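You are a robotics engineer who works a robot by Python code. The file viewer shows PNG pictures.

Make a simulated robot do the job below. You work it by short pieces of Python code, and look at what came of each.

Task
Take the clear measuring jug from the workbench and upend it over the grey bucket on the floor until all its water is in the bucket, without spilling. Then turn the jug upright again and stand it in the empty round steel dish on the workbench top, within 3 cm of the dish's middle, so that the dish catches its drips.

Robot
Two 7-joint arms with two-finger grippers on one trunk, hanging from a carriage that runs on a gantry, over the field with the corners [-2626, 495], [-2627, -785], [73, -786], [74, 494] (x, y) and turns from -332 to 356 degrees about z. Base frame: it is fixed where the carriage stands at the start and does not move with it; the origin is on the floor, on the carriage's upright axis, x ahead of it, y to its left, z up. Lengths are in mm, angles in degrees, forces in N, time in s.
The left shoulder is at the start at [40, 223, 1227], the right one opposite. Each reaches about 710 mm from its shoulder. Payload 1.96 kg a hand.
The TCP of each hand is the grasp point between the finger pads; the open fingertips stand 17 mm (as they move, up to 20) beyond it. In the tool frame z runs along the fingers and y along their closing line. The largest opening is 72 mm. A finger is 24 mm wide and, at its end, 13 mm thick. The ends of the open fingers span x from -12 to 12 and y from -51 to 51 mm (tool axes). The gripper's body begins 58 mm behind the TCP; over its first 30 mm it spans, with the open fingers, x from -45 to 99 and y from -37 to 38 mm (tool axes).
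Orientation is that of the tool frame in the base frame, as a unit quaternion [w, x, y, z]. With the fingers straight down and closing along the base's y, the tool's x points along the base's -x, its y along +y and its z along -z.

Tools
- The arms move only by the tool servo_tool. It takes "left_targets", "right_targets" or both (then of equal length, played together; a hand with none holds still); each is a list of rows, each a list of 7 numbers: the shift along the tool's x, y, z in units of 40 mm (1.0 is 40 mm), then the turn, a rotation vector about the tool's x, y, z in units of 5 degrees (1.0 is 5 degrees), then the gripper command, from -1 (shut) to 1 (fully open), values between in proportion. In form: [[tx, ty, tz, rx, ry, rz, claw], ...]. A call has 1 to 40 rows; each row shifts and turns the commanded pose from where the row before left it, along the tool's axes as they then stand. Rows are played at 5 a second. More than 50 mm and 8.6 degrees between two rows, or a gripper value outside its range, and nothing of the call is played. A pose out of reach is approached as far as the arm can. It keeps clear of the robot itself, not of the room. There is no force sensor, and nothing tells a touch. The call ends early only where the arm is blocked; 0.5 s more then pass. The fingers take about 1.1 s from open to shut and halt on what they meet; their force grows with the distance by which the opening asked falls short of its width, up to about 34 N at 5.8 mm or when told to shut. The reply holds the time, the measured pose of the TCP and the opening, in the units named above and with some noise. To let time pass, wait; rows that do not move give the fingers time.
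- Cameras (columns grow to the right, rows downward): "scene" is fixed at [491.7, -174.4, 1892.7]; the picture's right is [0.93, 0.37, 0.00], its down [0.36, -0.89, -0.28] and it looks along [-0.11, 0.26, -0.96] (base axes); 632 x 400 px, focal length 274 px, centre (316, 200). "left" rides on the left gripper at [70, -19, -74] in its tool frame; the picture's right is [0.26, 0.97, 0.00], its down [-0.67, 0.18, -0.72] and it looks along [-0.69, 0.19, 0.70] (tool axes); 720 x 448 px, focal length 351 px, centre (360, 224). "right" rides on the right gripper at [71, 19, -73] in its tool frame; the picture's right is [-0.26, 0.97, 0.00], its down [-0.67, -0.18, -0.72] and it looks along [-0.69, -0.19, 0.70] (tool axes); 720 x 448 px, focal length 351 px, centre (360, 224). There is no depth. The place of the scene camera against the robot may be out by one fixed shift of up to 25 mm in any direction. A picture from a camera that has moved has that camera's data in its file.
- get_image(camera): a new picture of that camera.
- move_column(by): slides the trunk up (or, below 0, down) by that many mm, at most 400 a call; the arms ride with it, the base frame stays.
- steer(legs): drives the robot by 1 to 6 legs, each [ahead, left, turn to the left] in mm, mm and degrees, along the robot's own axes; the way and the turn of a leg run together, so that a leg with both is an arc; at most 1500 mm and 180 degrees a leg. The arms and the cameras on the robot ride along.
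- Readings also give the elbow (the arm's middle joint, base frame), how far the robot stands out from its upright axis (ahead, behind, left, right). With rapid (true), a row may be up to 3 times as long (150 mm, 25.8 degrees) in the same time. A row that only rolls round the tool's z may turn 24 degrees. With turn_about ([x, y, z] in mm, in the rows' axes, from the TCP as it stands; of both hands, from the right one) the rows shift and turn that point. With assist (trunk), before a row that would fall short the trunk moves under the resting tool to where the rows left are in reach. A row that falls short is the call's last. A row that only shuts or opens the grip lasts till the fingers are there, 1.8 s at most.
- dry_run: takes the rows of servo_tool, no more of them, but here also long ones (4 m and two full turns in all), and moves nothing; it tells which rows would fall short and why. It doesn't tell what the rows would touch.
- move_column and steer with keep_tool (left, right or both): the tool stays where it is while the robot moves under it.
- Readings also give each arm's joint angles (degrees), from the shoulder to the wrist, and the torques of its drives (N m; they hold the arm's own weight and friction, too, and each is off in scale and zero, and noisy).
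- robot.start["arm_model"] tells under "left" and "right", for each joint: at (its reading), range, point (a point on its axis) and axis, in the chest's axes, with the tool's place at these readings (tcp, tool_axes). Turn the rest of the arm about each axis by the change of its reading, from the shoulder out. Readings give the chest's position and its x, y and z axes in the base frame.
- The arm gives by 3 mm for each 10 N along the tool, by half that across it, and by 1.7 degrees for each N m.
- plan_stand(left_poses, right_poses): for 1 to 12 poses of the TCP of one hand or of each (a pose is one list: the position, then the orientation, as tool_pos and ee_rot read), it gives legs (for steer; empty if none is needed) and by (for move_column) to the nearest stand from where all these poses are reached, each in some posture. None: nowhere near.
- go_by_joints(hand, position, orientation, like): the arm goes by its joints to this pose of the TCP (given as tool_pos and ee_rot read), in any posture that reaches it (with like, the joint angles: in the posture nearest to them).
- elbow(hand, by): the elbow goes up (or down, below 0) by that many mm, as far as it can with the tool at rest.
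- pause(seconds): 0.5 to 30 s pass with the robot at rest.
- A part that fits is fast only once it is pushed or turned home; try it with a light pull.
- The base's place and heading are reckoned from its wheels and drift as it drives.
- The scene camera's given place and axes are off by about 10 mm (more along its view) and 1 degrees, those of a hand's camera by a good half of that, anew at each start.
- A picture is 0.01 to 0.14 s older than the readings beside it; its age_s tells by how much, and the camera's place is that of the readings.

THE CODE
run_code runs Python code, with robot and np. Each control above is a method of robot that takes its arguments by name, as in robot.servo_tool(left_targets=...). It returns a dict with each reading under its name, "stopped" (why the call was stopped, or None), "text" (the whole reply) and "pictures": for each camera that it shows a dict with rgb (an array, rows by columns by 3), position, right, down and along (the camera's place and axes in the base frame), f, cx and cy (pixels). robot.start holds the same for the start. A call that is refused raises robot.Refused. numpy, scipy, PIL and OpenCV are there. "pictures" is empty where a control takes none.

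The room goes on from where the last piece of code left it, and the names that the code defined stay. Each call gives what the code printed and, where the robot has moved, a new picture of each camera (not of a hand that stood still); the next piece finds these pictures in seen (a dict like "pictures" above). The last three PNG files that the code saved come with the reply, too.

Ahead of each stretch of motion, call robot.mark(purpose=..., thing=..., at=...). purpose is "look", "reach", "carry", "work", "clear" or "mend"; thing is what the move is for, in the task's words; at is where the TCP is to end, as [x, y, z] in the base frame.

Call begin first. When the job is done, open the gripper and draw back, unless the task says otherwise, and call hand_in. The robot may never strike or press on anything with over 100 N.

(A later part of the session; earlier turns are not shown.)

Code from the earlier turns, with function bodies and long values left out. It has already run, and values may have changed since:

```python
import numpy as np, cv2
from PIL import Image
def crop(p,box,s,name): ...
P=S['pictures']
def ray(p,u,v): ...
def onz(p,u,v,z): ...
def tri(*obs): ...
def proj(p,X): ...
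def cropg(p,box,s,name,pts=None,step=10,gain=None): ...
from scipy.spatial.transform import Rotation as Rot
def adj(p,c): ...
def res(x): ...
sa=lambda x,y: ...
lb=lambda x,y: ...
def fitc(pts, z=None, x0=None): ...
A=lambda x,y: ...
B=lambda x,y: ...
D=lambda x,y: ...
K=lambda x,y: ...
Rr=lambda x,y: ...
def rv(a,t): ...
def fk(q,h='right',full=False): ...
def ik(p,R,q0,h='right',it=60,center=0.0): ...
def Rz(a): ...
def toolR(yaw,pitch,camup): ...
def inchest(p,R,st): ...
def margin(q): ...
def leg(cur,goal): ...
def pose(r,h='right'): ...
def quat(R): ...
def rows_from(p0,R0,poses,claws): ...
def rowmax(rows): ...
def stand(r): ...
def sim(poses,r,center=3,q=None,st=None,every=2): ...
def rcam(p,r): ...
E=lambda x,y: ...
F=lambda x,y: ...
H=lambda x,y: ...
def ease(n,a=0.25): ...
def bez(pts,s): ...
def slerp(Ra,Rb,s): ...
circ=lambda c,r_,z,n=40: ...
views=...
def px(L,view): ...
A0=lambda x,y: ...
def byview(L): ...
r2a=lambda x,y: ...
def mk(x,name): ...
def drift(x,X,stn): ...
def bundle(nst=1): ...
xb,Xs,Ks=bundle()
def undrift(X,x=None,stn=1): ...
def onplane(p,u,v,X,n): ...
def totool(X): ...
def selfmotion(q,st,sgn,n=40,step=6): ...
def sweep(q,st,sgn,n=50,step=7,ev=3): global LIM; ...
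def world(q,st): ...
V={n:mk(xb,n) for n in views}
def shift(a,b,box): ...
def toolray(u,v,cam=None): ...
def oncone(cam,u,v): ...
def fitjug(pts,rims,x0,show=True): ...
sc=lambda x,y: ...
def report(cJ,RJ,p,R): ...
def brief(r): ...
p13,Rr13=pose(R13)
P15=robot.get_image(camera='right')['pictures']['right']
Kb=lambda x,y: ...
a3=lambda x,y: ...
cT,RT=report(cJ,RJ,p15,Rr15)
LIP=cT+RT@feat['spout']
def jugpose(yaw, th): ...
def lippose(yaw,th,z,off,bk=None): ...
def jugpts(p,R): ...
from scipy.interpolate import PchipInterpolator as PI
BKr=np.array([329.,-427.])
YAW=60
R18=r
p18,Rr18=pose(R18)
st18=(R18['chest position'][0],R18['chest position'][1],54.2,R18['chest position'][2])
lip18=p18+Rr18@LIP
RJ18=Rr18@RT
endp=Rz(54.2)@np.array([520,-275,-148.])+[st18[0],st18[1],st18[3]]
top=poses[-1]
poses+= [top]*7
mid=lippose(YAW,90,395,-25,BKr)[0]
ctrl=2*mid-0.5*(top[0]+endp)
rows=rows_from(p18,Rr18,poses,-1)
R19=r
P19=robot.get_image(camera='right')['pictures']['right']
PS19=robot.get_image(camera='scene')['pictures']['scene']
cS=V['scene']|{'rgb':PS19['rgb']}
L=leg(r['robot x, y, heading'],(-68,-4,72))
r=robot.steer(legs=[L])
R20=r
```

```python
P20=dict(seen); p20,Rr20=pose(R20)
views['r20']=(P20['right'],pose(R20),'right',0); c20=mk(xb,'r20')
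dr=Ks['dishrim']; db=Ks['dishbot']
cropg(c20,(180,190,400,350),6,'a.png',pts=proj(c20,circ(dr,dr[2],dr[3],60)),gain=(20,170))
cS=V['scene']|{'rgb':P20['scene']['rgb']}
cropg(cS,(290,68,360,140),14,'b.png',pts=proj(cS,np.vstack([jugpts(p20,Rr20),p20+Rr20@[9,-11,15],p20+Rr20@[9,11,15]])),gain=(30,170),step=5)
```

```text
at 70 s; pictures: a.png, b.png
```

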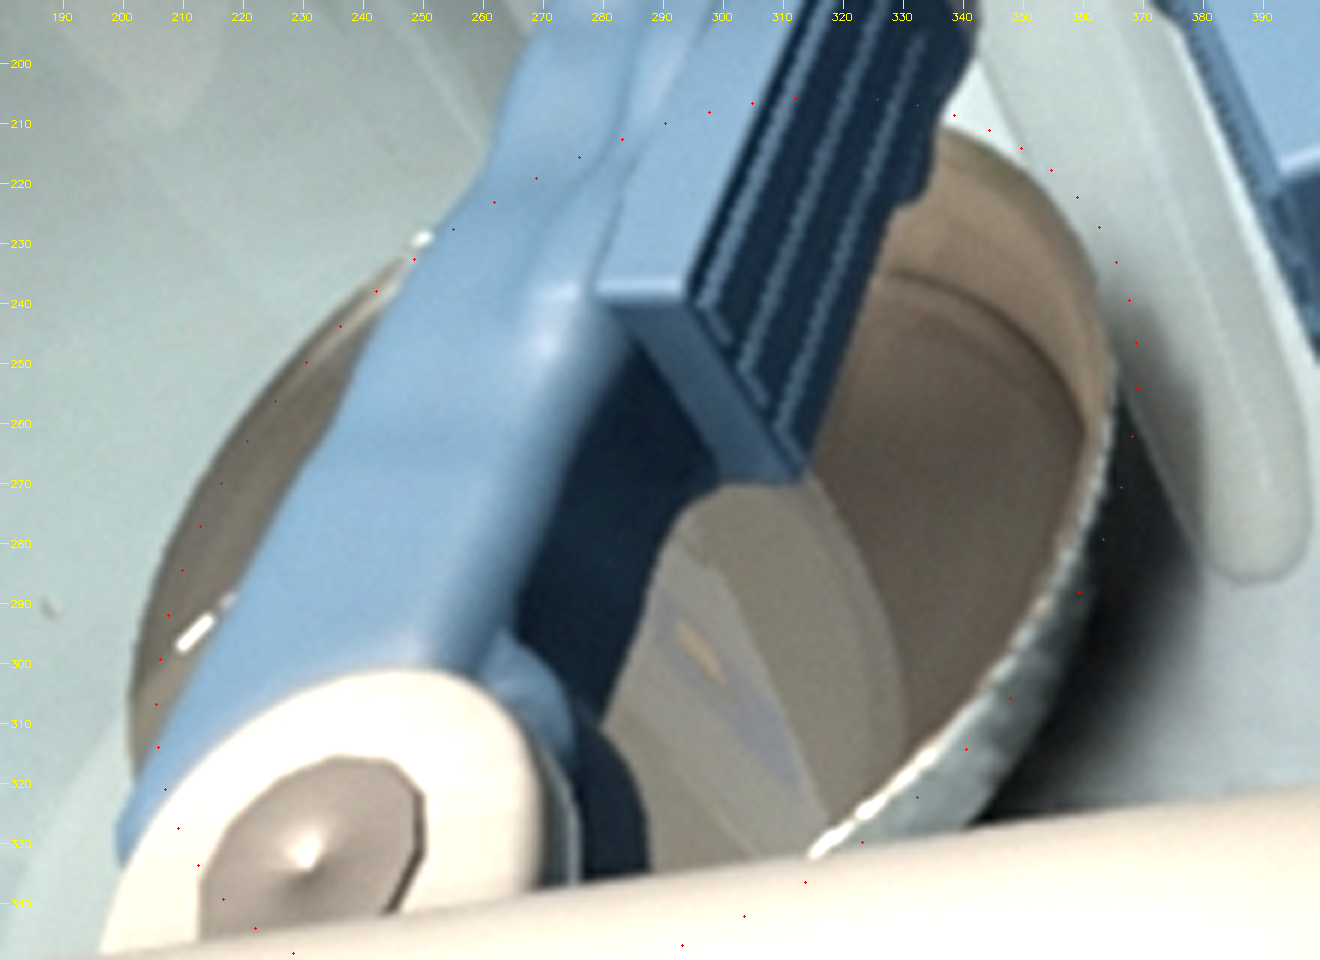

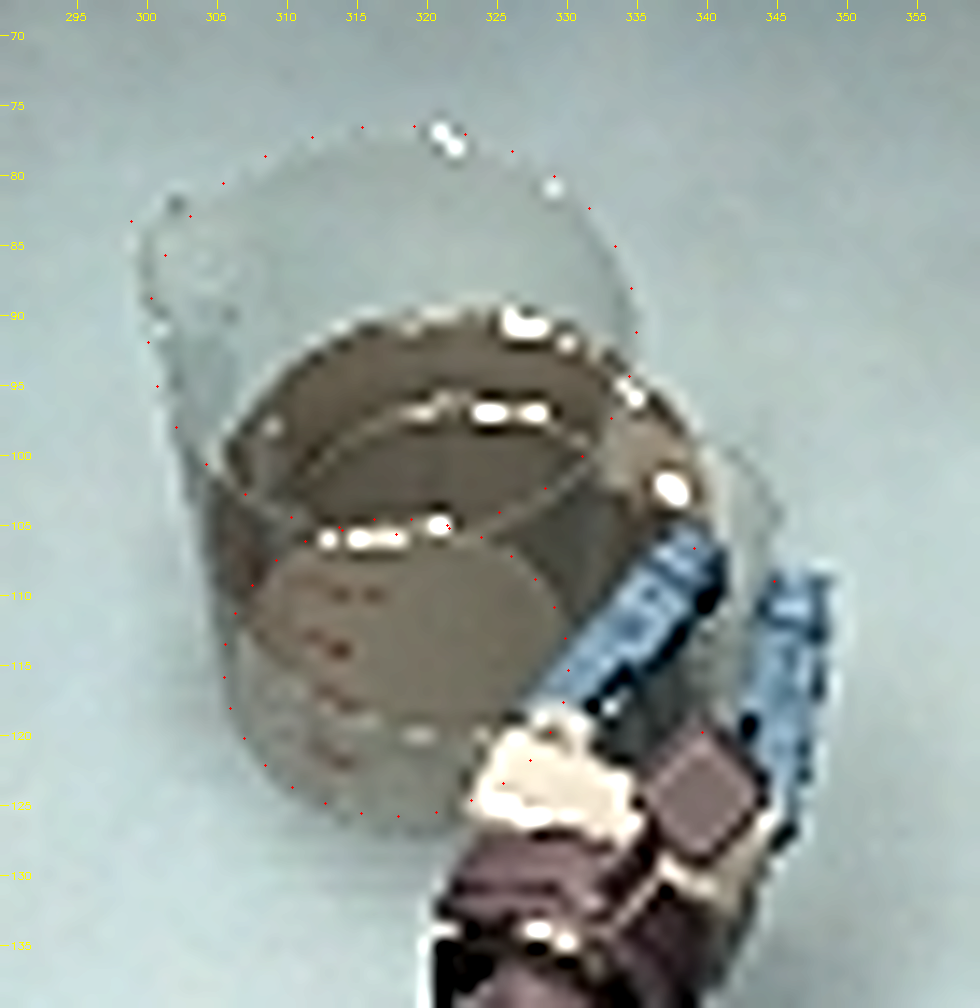

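```python
E=lambda x,y:(c20,180+x/6-.5,190+y/6-.5)
print('dish from hand cam',fitc([E(128,700),E(165,550),E(290,365),E(420,238),E(950,127),E(1050,195),E(1115,370),E(1075,550),E(970,715),E(820,850)],dr[3]))
yaw=lambda R:np.degrees(np.arctan2(R[1,2],R[0,2]))
Rp=Rz(yaw(Rr20)-yaw(Rr13))@Rr13
BOT=cT+RT@[0,0,-141]
DISH=np.array([247.5,509.])
PL=np.array([*(DISH-(Rp@BOT)[:2]),995.5]); print(PL,(Rp@RT)[:,2],np.degrees(Rot.from_matrix(Rr20.T@Rp).as_rotvec()))
n=15; poses=[]
sx=ease(8,.4); zf=PI([0,3,7,12,15],[p20[2],1070,1047,1005,PL[2]])
for i in range(1,n+1):
    s=sx[min(i,8)-1]; p=p20+(PL-p20)*s; p[2]=zf(i); poses.append((p,slerp(Rr20,Rp,s)))
print([(round(np.linalg.norm((p+R@BOT)[:2]-DISH)),round(p[2]-93)) for p,R in poses])
rows=rows_from(p20,Rr20,poses,-1); print(rowmax(rows))
q=sim(poses,R20,center=1,every=7)
robot.mark(purpose="carry",thing="clear measuring jug",at=[float(v) for v in PL])
r=robot.servo_tool(right_targets=rows); brief(r); R21=r
p21,Rr21=pose(R21)
P21=robot.get_image(camera='right')['pictures']['right']
cS=V['scene']|{'rgb':robot.get_image(camera='scene')['pictures']['scene']['rgb']}
cropg(cS,(290,68,360,140),14,'b.png',pts=proj(cS,jugpts(p21,Rr21)),gain=(30,170),step=5)
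Image.fromarray(np.hstack([cv2.resize(np.asarray(p['rgb'])[20:400,0:430],None,fx=1.5,fy=1.5) for p in [P20['right'],P21]])).save('a.png')
```

```text
dish from hand cam (array([245.3, 508.5,  75.3]), np.float64(0.5))
[338.42502856 489.80034508 995.5       ] [-0.01594932  0.00786345  0.99984188] [-0.02629896 -0.53556486 -0.50016031]
[(81, 982), (72, 980), (59, 977), (43, 973), (27, 967), (13, 961), (4, 954), (0, 946), (0, 936), (0, 927), (0, 918), (0, 912), (0, 908), (0, 905), (0, 902)]
(np.float64(17.2), np.float64(0.1))
0 [ 352.  409. 1075.] [ 48.  68. 103. 107. -30.  16.  70.] 0.0 elbow [ 408.  -13. 1147.]
7 [ 338.  490. 1039.] [ 57.  49.  95.  83. -29.  13.  73.] 0.0 elbow [ 378.   66. 1121.]
14 [338. 490. 996.] [ 55.  44.  88.  73. -36.  10.  76.] 0.0 elbow [ 363.   79. 1105.]
73.4 None w 10.2 [345.0, 492.3, 1004.2] [-0.506, 0.522, 0.463, 0.507] [48.6, 43.6, 101.2, 74.2, -31.2, 6.4, 70.8] [3.05, -0.12, -1.24, 1.32, 2.42, -0.24, -0.31]
at 73 s; pictures: scene, right, b.png, a.png
```

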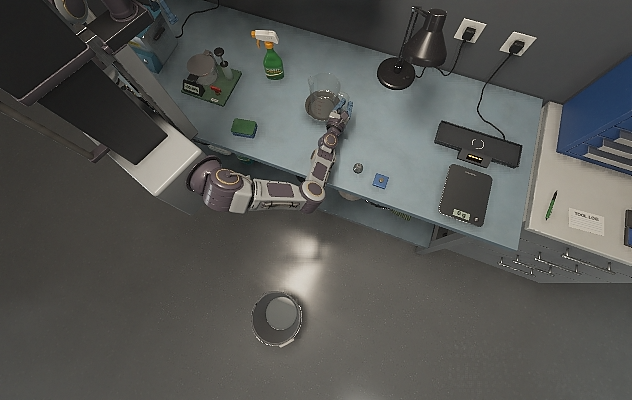

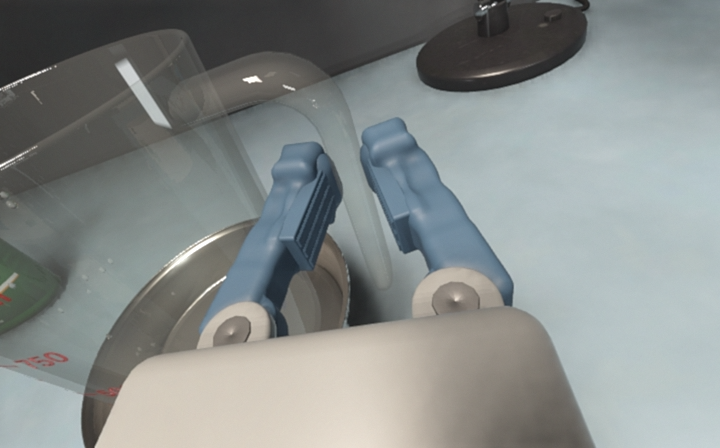

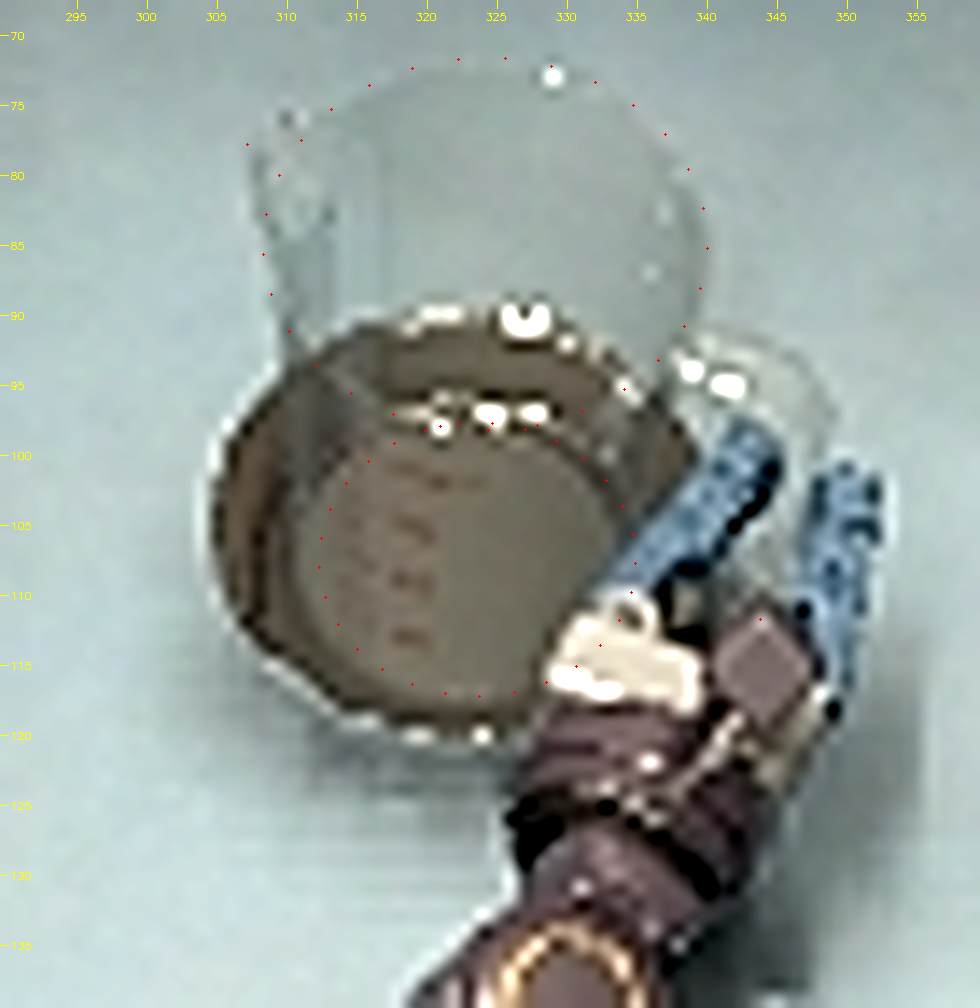

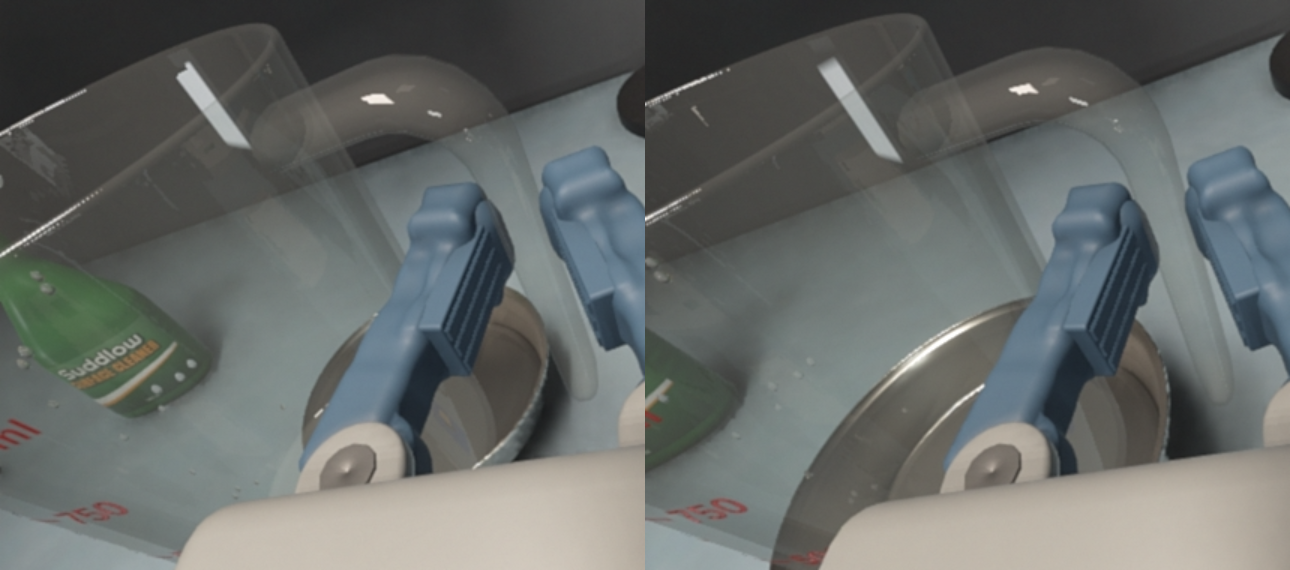

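```python
c=27/36-1
rows=rows_from(PL,Rp,[(PL+[0,0,5],Rp),(PL+[0,0,9],Rp)],-1)+[[0,0,0,0,0,0,-1],[0,0,0,0,0,0,c]]
robot.mark(purpose="clear",thing="clear measuring jug",at=[float(v) for v in PL+[0,0,9]])
r=robot.servo_tool(right_targets=rows); brief(r); R22=r
p22,Rr22=pose(R22)
P22=robot.get_image(camera='right')['pictures']['right']
cS=V['scene']|{'rgb':robot.get_image(camera='scene')['pictures']['scene']['rgb']}
cropg(cS,(290,68,360,140),14,'b.png',gain=(30,170),step=5)
```

```text
74.6 None w 27.3 [338.3, 492.3, 1004.2] [-0.498, 0.521, 0.474, 0.506] [49.4, 44.0, 100.7, 75.6, -30.0, 7.8, 69.8] [12.6, 3.68, 6.07, 1.99, -1.81, -0.42, -0.08]
at 75 s; pictures: scene, right, b.png
```

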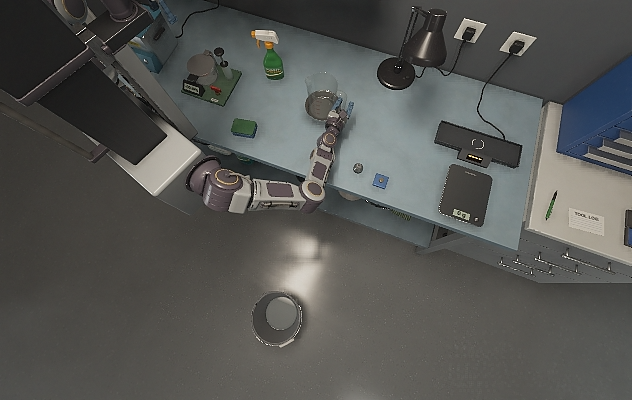

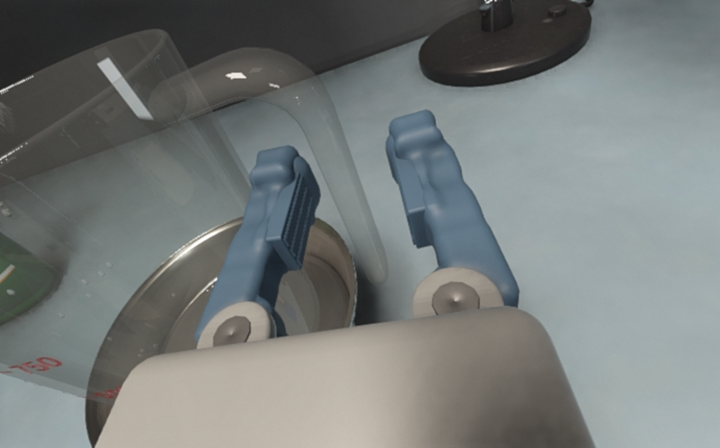

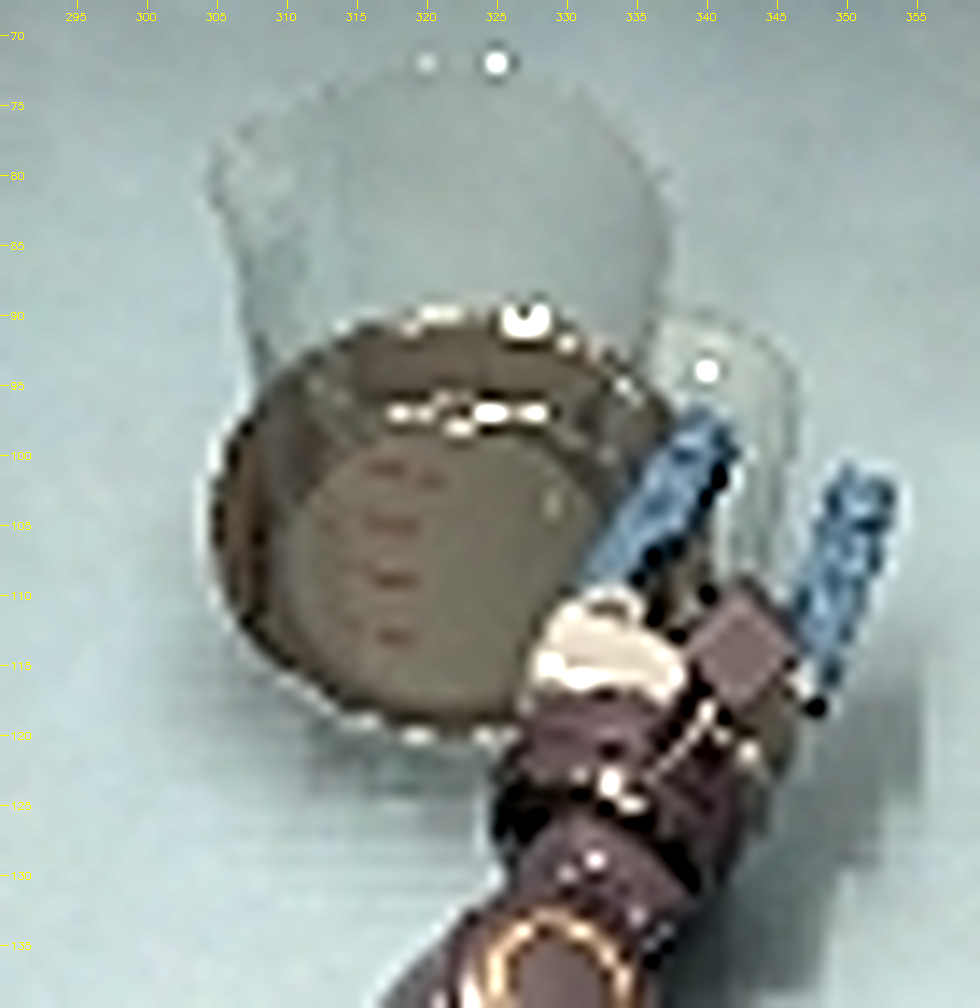

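```python
f=Rp[:,2].copy(); f[2]=0; f/=np.linalg.norm(f); rt=np.array([f[1],-f[0],0])
pc=PL+[0,0,9]; poses=[];cl=[]
for s in ease(9,.35):
    b=125*s; u=np.clip((b-30)/95,0,1)
    poses.append((pc-f*b+np.array([0,0,55])*u**1.5+rt*25*u**1.5,Rp)); cl.append(c if b<45 else min(1,c+(1-c)*(b-30)/80))
rows=rows_from(pc,Rp,poses,cl); print(rowmax(rows),np.round(cl,2))
d=robot.dry_run(right_targets=rows); print(d['text'])
if 'every row is in reach' in d['text']:
    robot.mark(purpose="clear",thing="clear measuring jug",at=[float(v) for v in poses[-1][0]])
    r=robot.servo_tool(right_targets=rows); brief(r); R23=r
    P23=robot.get_image(camera='right')['pictures']['right']
    PS23=robot.get_image(camera='scene')['pictures']['scene']; cS=V['scene']|{'rgb':PS23['rgb']}
    cropg(cS,(290,62,360,134),14,'b.png',gain=(30,170),step=5)
    cropg(P23,(20,20,400,340),3,'a.png',gain=(20,180),step=20)
    Image.fromarray(np.hstack([cv2.resize(np.clip((np.asarray(p['rgb'])[265:375,220:335].astype(float)-30)*2,0,255).astype(np.uint8),None,fx=6,fy=6,interpolation=cv2.INTER_CUBIC) for p in [P['scene'],PS23]])).save('c.png')
```

```text
(np.float64(24.1), np.float64(0.0)) [-0.25 -0.25 -0.25  0.1   0.41  0.72  0.98  1.    1.  ]
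every row is in reach
76.9 None w 71.3 [355.5, 364.5, 1061.3] [-0.5, 0.522, 0.473, 0.504] [42.8, 74.9, 99.9, 112.4, -37.0, 13.5, 68.2] [8.4, 6.28, 6.43, 2.16, -1.81, -0.56, 0.01]
at 77 s; pictures: scene, right, b.png, a.png, c.png
```

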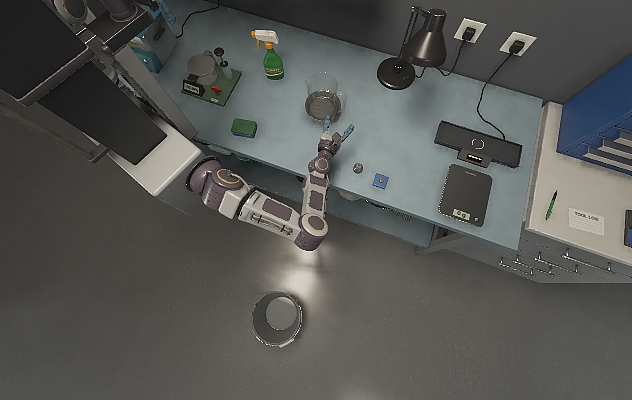

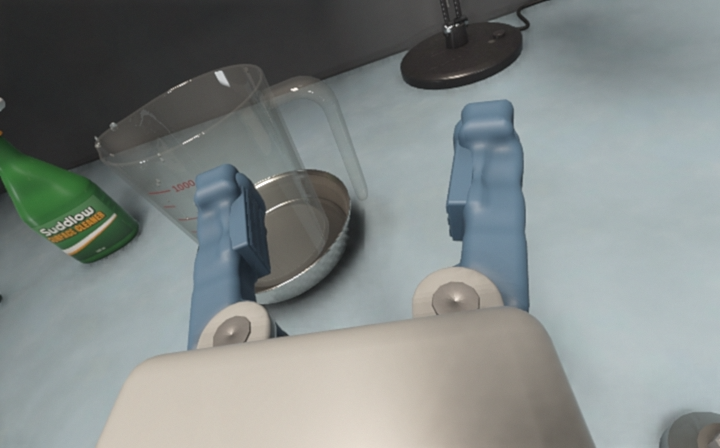

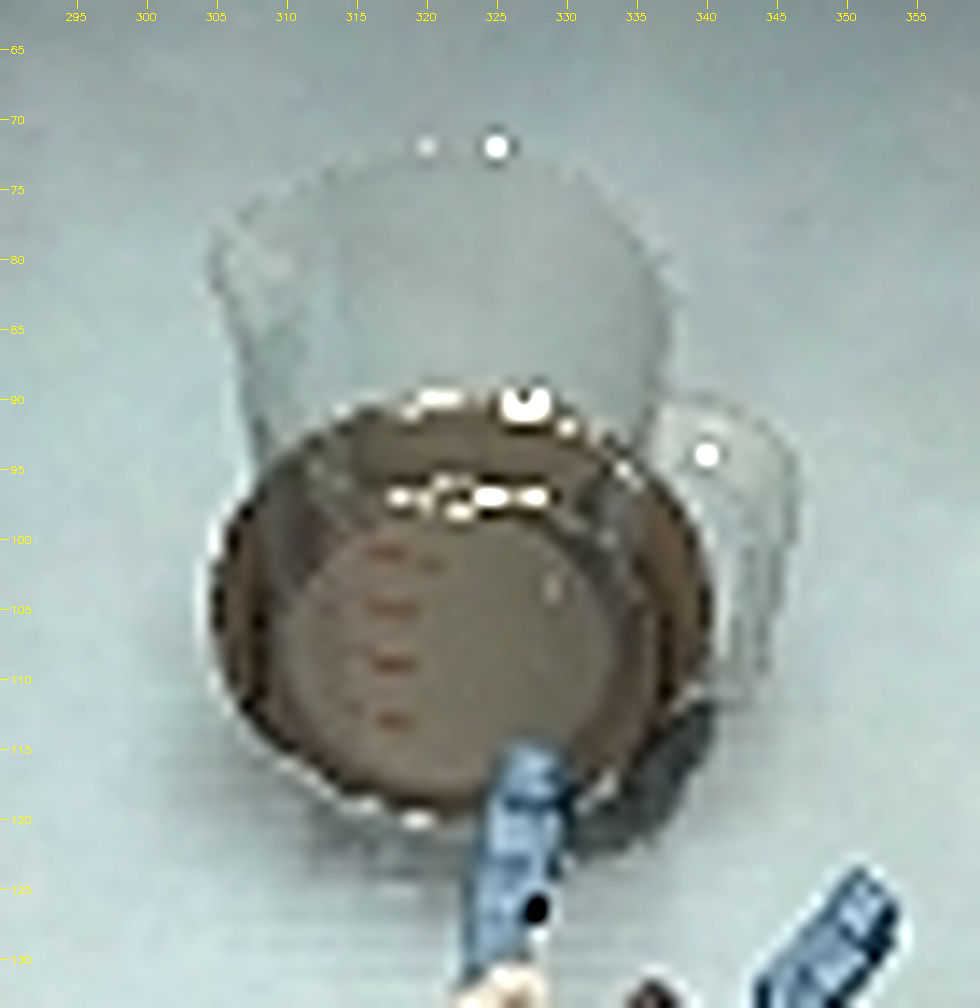

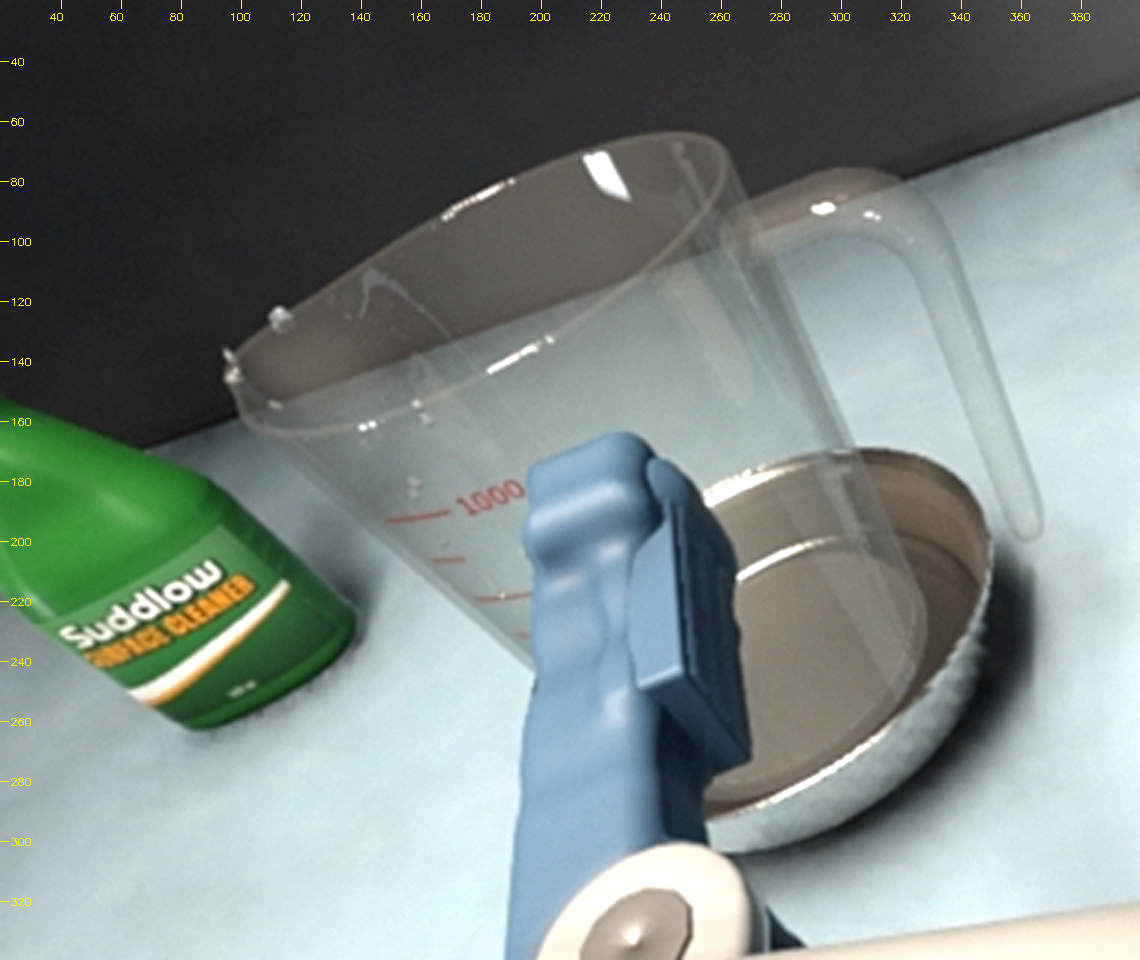

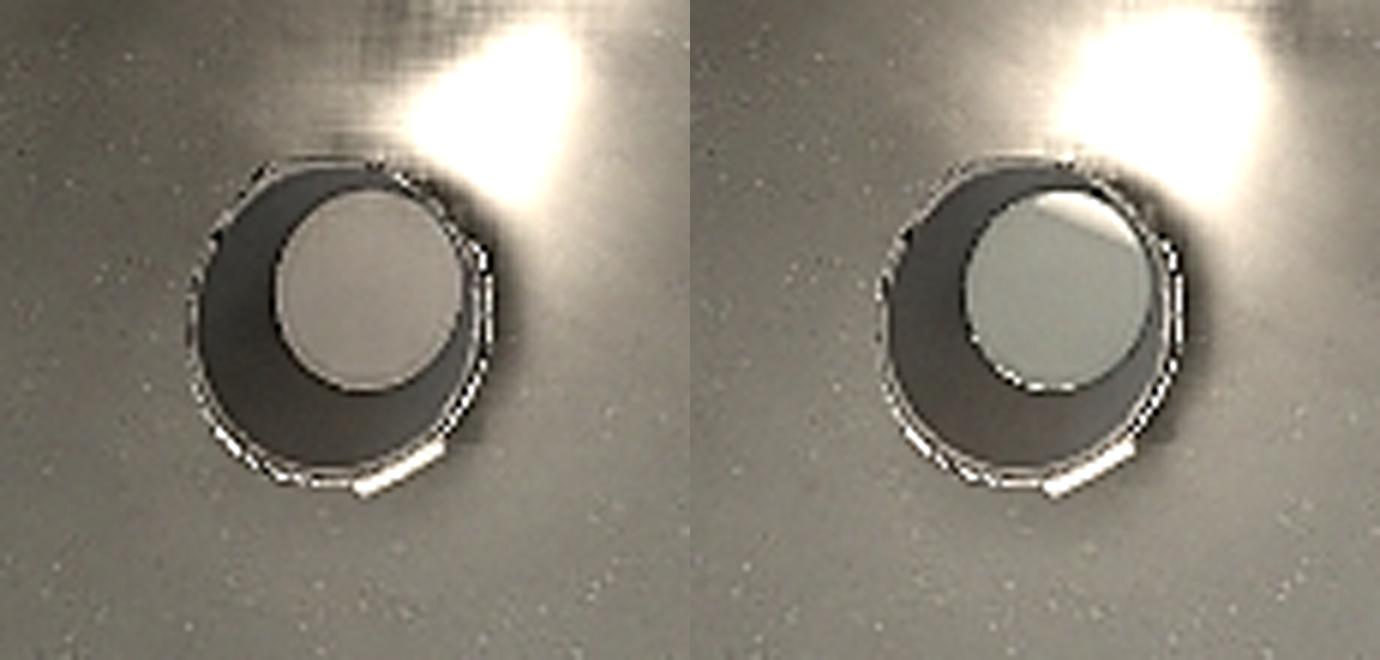

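```python
views['r23']=(P23,pose(R23),'right',0); c23=mk(xb,'r23')
a3=lambda x,y:(c23,20+x/3-.5,20+y/3-.5); s14=lambda x,y:(V['scene'],290+x/14-.5,62+y/14-.5)
rimH=[a3(*q)[1:] for q in[(400,238),(480,196),(590,147),(680,132),(724,160),(690,230),(600,305),(510,358),(420,402),(340,432)]]
rimSc=[s14(*q)[1:] for q in[(350,170),(428,146),(497,146),(590,185),(670,280),(655,400),(560,490),(460,510),(320,465)]]
cJ2,RJ2=fitjug([(c23,'tip',a3(1026,520)[1:],2),(c23,'spout',a3(233,385)[1:],4),(V['scene'],'spout',s14(212,255)[1:],1)],[(c23,rimH,1.5),(V['scene'],rimSc,.7)],(np.array([247,509,1050.]),Rz(-8)),show=False)
base=cJ2+RJ2@[0,0,-141]
dd,_=fitc([a3(*q) for q in[(720,490),(800,458),(880,449),(955,480),(991,550),(960,650),(880,735),(780,795),(720,812)]],dr[3])
print('rim centre',cJ2.round(1),'base',base.round(1),'lean',np.degrees(np.arccos(RJ2[2,2])).round(1),'dish',dd,'offset',np.linalg.norm(base[:2]-dd[:2]).round(1))
Image.fromarray(np.vstack([cv2.resize(np.asarray(p['rgb']),None,fx=1.6,fy=1.6,interpolation=cv2.INTER_CUBIC) for p in [P['scene'],PS23]])).save('a.png')
```

```text
rim centre [ 243.   506.2 1058.5] base [244.1 505.  917.5] lean 0.7 dish [248.6 508.4  73. ] offset 5.6
at 77 s; pictures: a.png
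```

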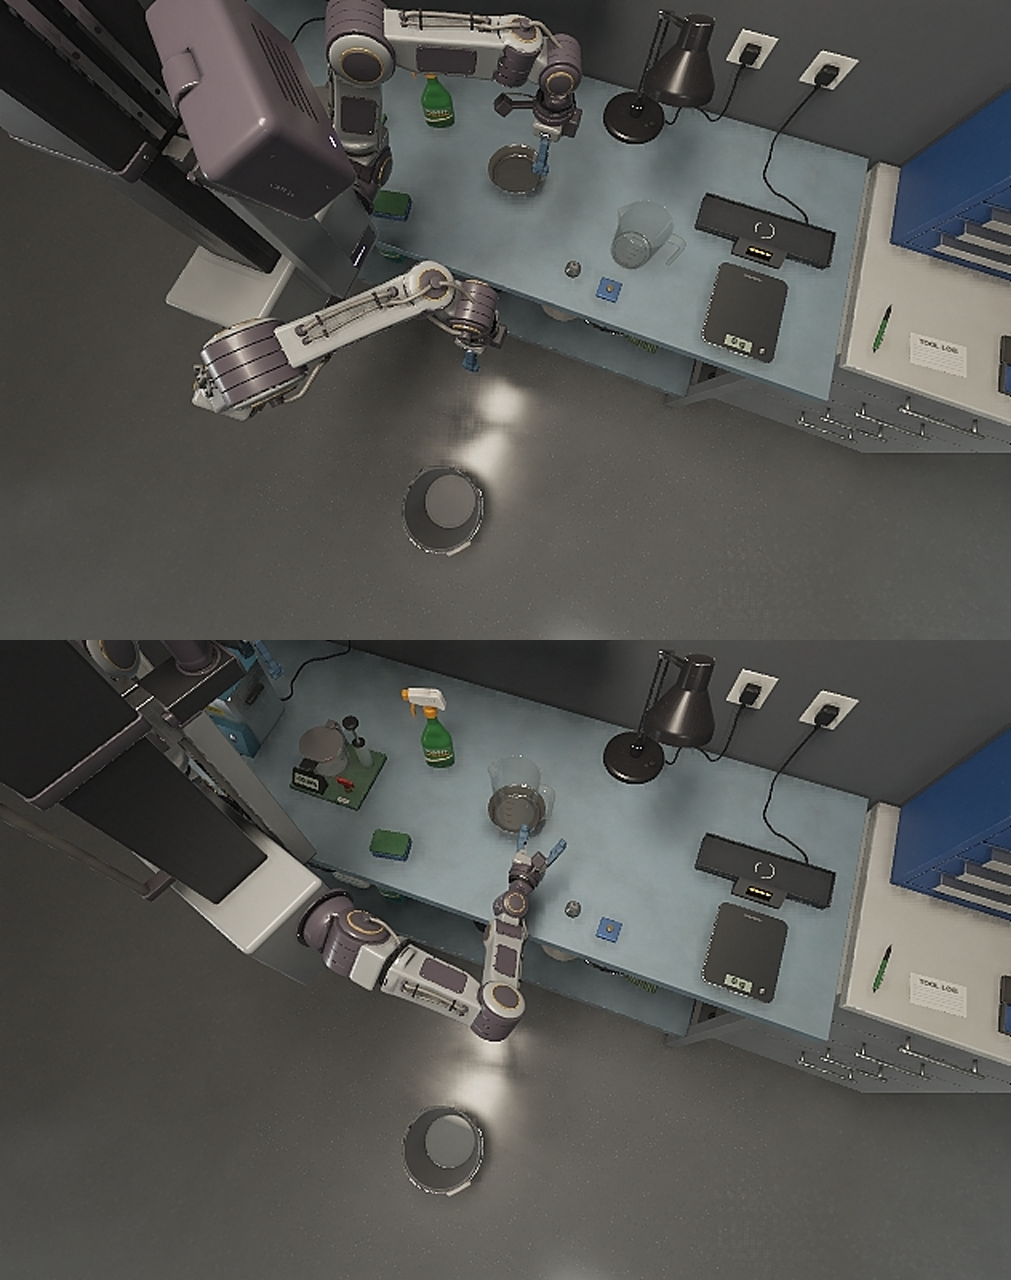

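Request:
hand_in()

```text
Handed in.
```

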